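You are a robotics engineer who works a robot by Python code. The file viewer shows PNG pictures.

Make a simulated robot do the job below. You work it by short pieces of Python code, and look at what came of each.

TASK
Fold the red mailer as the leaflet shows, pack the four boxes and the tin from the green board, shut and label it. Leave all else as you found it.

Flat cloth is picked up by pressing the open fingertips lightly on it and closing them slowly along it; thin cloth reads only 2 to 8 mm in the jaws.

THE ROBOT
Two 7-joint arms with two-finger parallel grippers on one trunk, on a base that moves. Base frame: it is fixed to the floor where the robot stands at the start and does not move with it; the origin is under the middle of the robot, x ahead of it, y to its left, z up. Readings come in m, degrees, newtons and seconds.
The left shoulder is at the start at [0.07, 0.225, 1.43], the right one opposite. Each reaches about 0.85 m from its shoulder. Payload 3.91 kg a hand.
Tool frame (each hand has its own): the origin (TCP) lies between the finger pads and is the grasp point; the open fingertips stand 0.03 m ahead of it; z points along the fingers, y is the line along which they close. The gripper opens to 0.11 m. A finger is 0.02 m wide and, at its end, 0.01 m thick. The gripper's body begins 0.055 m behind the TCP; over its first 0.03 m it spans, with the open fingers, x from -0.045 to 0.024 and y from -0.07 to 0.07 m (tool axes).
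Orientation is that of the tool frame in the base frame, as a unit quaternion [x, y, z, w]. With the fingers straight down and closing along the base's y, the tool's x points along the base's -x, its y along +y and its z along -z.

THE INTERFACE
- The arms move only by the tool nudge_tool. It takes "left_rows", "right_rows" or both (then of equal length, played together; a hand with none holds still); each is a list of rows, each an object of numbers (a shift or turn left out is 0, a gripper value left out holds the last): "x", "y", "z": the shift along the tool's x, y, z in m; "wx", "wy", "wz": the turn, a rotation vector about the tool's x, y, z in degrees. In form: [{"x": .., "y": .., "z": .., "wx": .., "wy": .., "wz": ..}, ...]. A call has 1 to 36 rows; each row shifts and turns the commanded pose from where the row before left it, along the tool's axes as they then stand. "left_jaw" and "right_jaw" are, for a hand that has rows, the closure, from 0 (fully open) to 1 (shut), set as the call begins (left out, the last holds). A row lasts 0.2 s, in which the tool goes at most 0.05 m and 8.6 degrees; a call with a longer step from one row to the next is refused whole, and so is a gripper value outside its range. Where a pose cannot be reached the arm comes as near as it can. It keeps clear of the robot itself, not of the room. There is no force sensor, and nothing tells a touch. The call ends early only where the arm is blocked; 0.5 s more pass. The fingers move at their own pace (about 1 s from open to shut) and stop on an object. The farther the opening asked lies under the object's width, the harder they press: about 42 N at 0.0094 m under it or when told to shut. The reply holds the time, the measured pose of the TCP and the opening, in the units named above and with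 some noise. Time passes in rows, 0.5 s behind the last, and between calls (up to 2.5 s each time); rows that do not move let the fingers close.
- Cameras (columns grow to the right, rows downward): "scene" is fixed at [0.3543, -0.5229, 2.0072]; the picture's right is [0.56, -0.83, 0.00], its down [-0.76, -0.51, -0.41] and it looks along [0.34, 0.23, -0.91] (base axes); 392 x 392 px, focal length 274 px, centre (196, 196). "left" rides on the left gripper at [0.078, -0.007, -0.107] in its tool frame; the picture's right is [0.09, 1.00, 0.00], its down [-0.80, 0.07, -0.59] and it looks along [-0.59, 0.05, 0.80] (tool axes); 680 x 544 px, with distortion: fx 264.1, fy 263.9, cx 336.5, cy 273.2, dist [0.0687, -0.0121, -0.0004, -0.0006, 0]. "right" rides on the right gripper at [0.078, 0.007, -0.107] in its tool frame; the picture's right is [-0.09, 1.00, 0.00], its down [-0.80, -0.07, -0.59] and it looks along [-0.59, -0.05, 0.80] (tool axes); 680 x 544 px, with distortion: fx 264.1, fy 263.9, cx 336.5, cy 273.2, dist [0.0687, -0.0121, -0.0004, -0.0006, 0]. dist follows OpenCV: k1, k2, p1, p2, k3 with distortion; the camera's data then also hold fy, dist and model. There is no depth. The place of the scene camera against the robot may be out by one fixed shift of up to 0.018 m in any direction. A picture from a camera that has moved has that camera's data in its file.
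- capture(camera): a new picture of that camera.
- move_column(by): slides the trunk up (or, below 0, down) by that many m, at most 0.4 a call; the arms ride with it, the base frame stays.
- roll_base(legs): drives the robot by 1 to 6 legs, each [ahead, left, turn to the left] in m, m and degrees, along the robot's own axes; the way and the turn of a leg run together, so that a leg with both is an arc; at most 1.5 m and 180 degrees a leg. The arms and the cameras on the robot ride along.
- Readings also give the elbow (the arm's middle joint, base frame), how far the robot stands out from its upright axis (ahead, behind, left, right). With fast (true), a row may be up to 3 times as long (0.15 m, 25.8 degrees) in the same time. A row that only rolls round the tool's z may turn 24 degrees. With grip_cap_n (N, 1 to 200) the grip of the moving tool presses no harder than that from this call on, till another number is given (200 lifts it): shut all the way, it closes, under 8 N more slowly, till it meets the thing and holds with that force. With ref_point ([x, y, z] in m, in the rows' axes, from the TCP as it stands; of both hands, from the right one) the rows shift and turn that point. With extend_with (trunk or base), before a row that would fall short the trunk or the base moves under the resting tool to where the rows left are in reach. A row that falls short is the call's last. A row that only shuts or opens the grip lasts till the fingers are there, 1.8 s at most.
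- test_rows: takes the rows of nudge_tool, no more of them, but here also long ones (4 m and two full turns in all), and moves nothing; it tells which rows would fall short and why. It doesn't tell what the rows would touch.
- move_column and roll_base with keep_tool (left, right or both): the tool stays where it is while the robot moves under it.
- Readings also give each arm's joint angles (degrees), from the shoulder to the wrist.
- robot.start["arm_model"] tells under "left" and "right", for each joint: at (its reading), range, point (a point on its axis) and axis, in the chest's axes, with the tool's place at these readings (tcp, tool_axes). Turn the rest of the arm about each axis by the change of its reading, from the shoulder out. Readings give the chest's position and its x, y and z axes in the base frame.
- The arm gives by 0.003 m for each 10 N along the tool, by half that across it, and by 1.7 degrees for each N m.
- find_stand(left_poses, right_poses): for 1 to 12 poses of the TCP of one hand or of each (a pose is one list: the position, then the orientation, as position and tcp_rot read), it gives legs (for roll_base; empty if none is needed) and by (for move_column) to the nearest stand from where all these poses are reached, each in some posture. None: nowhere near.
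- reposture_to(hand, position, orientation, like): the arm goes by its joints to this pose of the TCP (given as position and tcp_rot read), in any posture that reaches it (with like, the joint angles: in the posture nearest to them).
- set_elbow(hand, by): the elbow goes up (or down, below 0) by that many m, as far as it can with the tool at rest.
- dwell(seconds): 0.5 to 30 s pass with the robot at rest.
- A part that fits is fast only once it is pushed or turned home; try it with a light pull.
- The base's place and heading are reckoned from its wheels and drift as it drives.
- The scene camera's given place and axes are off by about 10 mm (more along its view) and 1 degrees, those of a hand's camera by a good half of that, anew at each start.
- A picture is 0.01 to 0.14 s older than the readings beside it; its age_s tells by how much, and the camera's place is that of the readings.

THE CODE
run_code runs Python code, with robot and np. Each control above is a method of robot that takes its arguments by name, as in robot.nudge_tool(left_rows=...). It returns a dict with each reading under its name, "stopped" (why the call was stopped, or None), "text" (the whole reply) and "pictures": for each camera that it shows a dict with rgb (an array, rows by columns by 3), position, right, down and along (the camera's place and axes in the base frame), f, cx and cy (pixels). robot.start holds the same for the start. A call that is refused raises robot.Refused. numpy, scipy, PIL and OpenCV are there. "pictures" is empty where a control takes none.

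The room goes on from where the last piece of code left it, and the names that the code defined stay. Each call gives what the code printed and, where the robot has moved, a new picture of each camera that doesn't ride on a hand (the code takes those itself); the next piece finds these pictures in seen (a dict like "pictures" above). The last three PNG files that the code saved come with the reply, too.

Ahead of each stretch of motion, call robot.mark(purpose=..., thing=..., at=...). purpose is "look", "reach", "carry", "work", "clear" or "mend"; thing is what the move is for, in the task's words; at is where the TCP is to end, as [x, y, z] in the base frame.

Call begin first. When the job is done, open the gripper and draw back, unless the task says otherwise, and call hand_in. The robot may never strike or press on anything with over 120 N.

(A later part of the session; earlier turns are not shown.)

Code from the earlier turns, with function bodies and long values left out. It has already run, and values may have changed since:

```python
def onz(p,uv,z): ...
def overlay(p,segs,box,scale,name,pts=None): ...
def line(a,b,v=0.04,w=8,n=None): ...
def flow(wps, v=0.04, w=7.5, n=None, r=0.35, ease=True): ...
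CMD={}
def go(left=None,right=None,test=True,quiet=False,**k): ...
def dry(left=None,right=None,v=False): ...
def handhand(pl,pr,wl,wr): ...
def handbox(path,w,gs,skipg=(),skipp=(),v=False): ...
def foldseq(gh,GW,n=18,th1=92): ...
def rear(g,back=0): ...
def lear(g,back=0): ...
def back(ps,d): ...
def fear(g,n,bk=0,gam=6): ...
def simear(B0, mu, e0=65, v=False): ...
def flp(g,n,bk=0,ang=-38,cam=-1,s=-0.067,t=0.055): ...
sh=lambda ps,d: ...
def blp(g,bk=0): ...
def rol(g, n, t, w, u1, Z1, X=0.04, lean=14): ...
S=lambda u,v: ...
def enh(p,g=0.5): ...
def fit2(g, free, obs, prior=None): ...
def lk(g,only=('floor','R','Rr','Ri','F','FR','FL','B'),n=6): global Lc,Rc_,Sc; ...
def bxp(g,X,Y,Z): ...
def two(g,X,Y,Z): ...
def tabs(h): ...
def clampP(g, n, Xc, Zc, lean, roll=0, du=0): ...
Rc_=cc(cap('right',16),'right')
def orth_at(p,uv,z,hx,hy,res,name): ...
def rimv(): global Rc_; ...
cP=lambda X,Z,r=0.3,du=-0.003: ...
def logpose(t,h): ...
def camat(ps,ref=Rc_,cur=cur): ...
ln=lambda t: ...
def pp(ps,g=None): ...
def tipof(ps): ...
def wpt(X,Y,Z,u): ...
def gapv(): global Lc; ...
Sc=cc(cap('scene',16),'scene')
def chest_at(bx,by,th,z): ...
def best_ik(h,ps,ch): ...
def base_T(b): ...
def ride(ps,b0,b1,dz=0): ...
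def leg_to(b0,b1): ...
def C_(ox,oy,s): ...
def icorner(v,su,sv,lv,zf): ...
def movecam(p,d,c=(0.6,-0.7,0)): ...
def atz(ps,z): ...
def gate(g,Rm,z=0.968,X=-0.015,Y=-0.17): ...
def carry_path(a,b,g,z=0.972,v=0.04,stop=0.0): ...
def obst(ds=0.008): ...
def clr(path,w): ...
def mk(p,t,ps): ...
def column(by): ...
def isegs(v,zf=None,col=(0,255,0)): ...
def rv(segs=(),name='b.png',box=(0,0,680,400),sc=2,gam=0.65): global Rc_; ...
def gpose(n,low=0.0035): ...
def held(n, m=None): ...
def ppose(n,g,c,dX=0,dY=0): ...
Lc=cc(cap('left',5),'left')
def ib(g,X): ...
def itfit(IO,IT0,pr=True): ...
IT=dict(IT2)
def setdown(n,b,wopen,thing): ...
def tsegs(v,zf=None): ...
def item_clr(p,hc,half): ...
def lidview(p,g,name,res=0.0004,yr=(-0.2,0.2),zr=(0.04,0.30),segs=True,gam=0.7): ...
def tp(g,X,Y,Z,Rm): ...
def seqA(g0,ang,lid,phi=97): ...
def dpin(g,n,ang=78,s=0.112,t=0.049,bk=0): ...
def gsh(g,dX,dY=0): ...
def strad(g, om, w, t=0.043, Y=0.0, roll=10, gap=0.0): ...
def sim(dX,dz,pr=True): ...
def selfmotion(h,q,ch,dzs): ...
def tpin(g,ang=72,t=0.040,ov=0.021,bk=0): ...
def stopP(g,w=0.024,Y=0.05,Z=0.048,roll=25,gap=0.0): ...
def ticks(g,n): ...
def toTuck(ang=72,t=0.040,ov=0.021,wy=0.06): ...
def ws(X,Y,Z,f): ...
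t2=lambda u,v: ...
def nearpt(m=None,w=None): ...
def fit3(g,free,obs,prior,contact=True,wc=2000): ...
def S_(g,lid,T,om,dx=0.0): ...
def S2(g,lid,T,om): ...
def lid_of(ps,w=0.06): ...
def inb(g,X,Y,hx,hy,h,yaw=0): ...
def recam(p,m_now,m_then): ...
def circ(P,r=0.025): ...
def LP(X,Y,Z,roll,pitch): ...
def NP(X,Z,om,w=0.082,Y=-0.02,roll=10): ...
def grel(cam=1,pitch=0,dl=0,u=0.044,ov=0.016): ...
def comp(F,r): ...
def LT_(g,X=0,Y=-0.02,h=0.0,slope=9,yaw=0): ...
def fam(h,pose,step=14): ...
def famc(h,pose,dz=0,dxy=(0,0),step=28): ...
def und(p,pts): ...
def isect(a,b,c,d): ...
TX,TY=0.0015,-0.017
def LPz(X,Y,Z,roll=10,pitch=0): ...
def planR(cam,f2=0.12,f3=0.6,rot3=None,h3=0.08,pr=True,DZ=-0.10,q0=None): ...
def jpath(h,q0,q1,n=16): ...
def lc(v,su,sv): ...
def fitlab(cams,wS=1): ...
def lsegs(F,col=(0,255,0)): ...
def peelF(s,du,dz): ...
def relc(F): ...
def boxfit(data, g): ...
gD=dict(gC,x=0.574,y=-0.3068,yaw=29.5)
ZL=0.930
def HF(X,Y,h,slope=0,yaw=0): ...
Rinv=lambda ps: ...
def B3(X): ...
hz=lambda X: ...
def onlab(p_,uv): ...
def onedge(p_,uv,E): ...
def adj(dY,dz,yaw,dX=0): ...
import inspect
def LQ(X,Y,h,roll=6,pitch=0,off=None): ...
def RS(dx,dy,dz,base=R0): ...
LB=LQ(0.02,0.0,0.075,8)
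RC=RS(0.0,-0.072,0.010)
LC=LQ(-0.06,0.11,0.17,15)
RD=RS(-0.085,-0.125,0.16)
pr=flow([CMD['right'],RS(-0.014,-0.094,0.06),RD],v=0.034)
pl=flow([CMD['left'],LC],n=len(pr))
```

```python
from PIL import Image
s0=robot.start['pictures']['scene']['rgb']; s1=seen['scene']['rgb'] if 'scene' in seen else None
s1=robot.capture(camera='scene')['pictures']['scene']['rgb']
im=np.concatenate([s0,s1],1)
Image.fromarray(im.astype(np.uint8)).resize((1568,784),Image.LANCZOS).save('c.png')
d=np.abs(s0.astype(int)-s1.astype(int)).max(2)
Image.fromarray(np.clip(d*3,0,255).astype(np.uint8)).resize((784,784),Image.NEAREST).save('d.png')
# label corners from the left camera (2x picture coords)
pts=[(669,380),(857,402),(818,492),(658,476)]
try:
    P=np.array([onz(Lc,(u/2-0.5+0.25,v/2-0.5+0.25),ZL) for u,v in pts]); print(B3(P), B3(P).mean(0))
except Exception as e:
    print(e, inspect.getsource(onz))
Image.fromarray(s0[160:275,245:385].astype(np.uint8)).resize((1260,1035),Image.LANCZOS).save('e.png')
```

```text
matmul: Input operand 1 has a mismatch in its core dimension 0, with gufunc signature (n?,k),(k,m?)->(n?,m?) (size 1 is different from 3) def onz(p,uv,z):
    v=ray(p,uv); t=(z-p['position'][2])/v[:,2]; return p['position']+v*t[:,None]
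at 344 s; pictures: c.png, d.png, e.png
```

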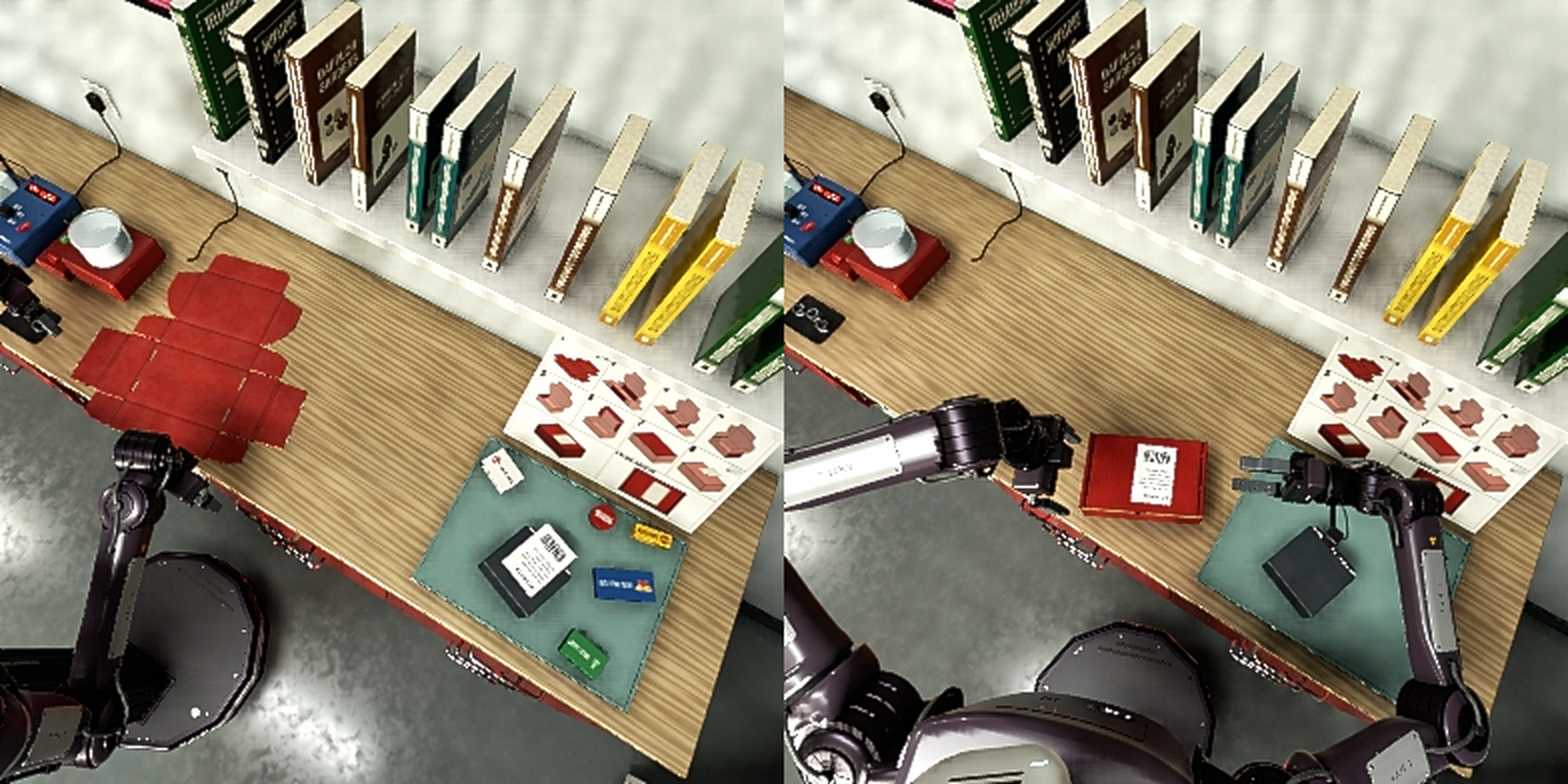

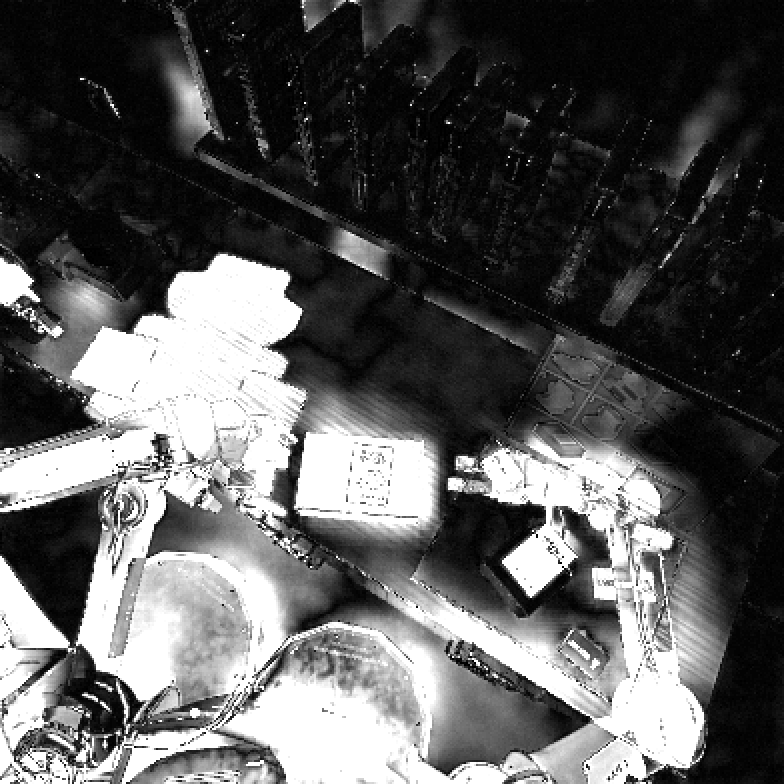

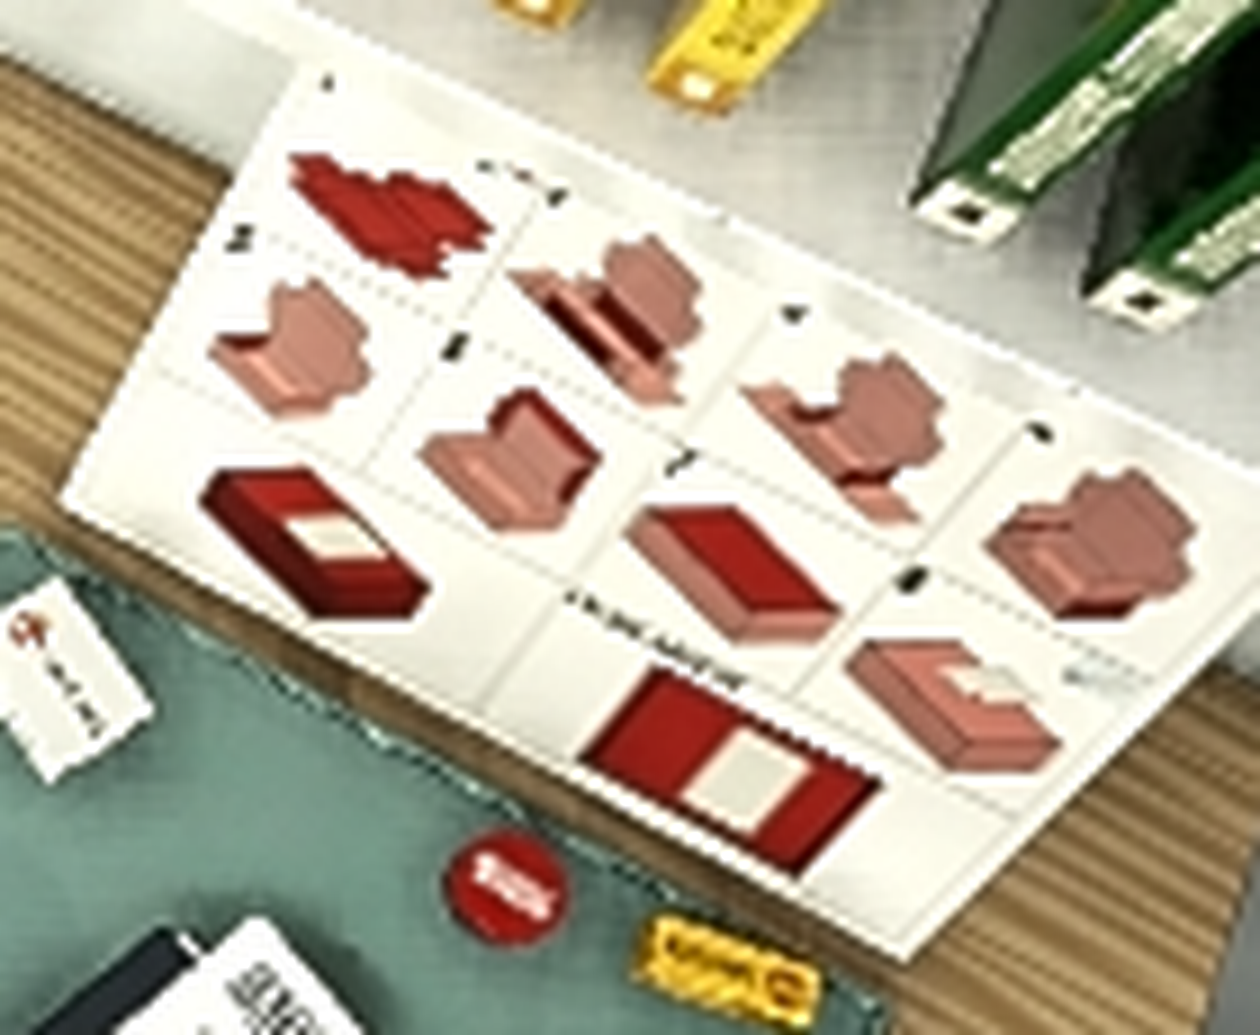

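```python
f=lambda pts: onz(Lc,np.array(pts,float)/2-0.25,ZL)
lab=B3(f([(669,380),(857,402),(818,492),(658,476)]))
box=B3(f([(636,188),(982,214),(819,544),(628,532)]))
print(lab,lab.mean(0)); print(box,box.mean(0))
print('label centre from box centre',(lab.mean(0)-box.mean(0))[:2],'target',TX,TY)
ang=lambda a,b: np.degrees(np.arctan2(*(b-a)[[1,0]]))
print('label',ang(lab[0],lab[1]),ang(lab[3],lab[2]),ang(lab[3],lab[0])-90,ang(lab[2],lab[1])-90)
print('box',ang(box[0],box[1]),ang(box[3],box[2]),ang(box[3],box[0])-90,ang(box[2],box[1])-90)
```

```text
[[-0.0531  0.0247 -0.    ]
 [ 0.0605  0.0199 -0.    ]
 [ 0.0604 -0.0566 -0.    ]
 [-0.0548 -0.0523 -0.    ]] [ 0.0032 -0.0161 -0.    ]
[[-0.0749  0.1176 -0.    ]
 [ 0.0791  0.1197 -0.    ]
 [ 0.0787 -0.114  -0.    ]
 [-0.0746 -0.1153 -0.    ]] [ 0.0021  0.002  -0.    ]
label centre from box centre [ 0.0012 -0.0181] target 0.0015 -0.017
label -2.430494257444291 -2.1289814420013298 -1.2370847515860106 -0.07902691890443236
box 0.8097827069467768 0.461555199163149 0.05542049307040031 -0.0949462561504788
at 344 s; pictures: none, as the robot has not moved
```

Request:
hand_in()

```text
Handed in.
```

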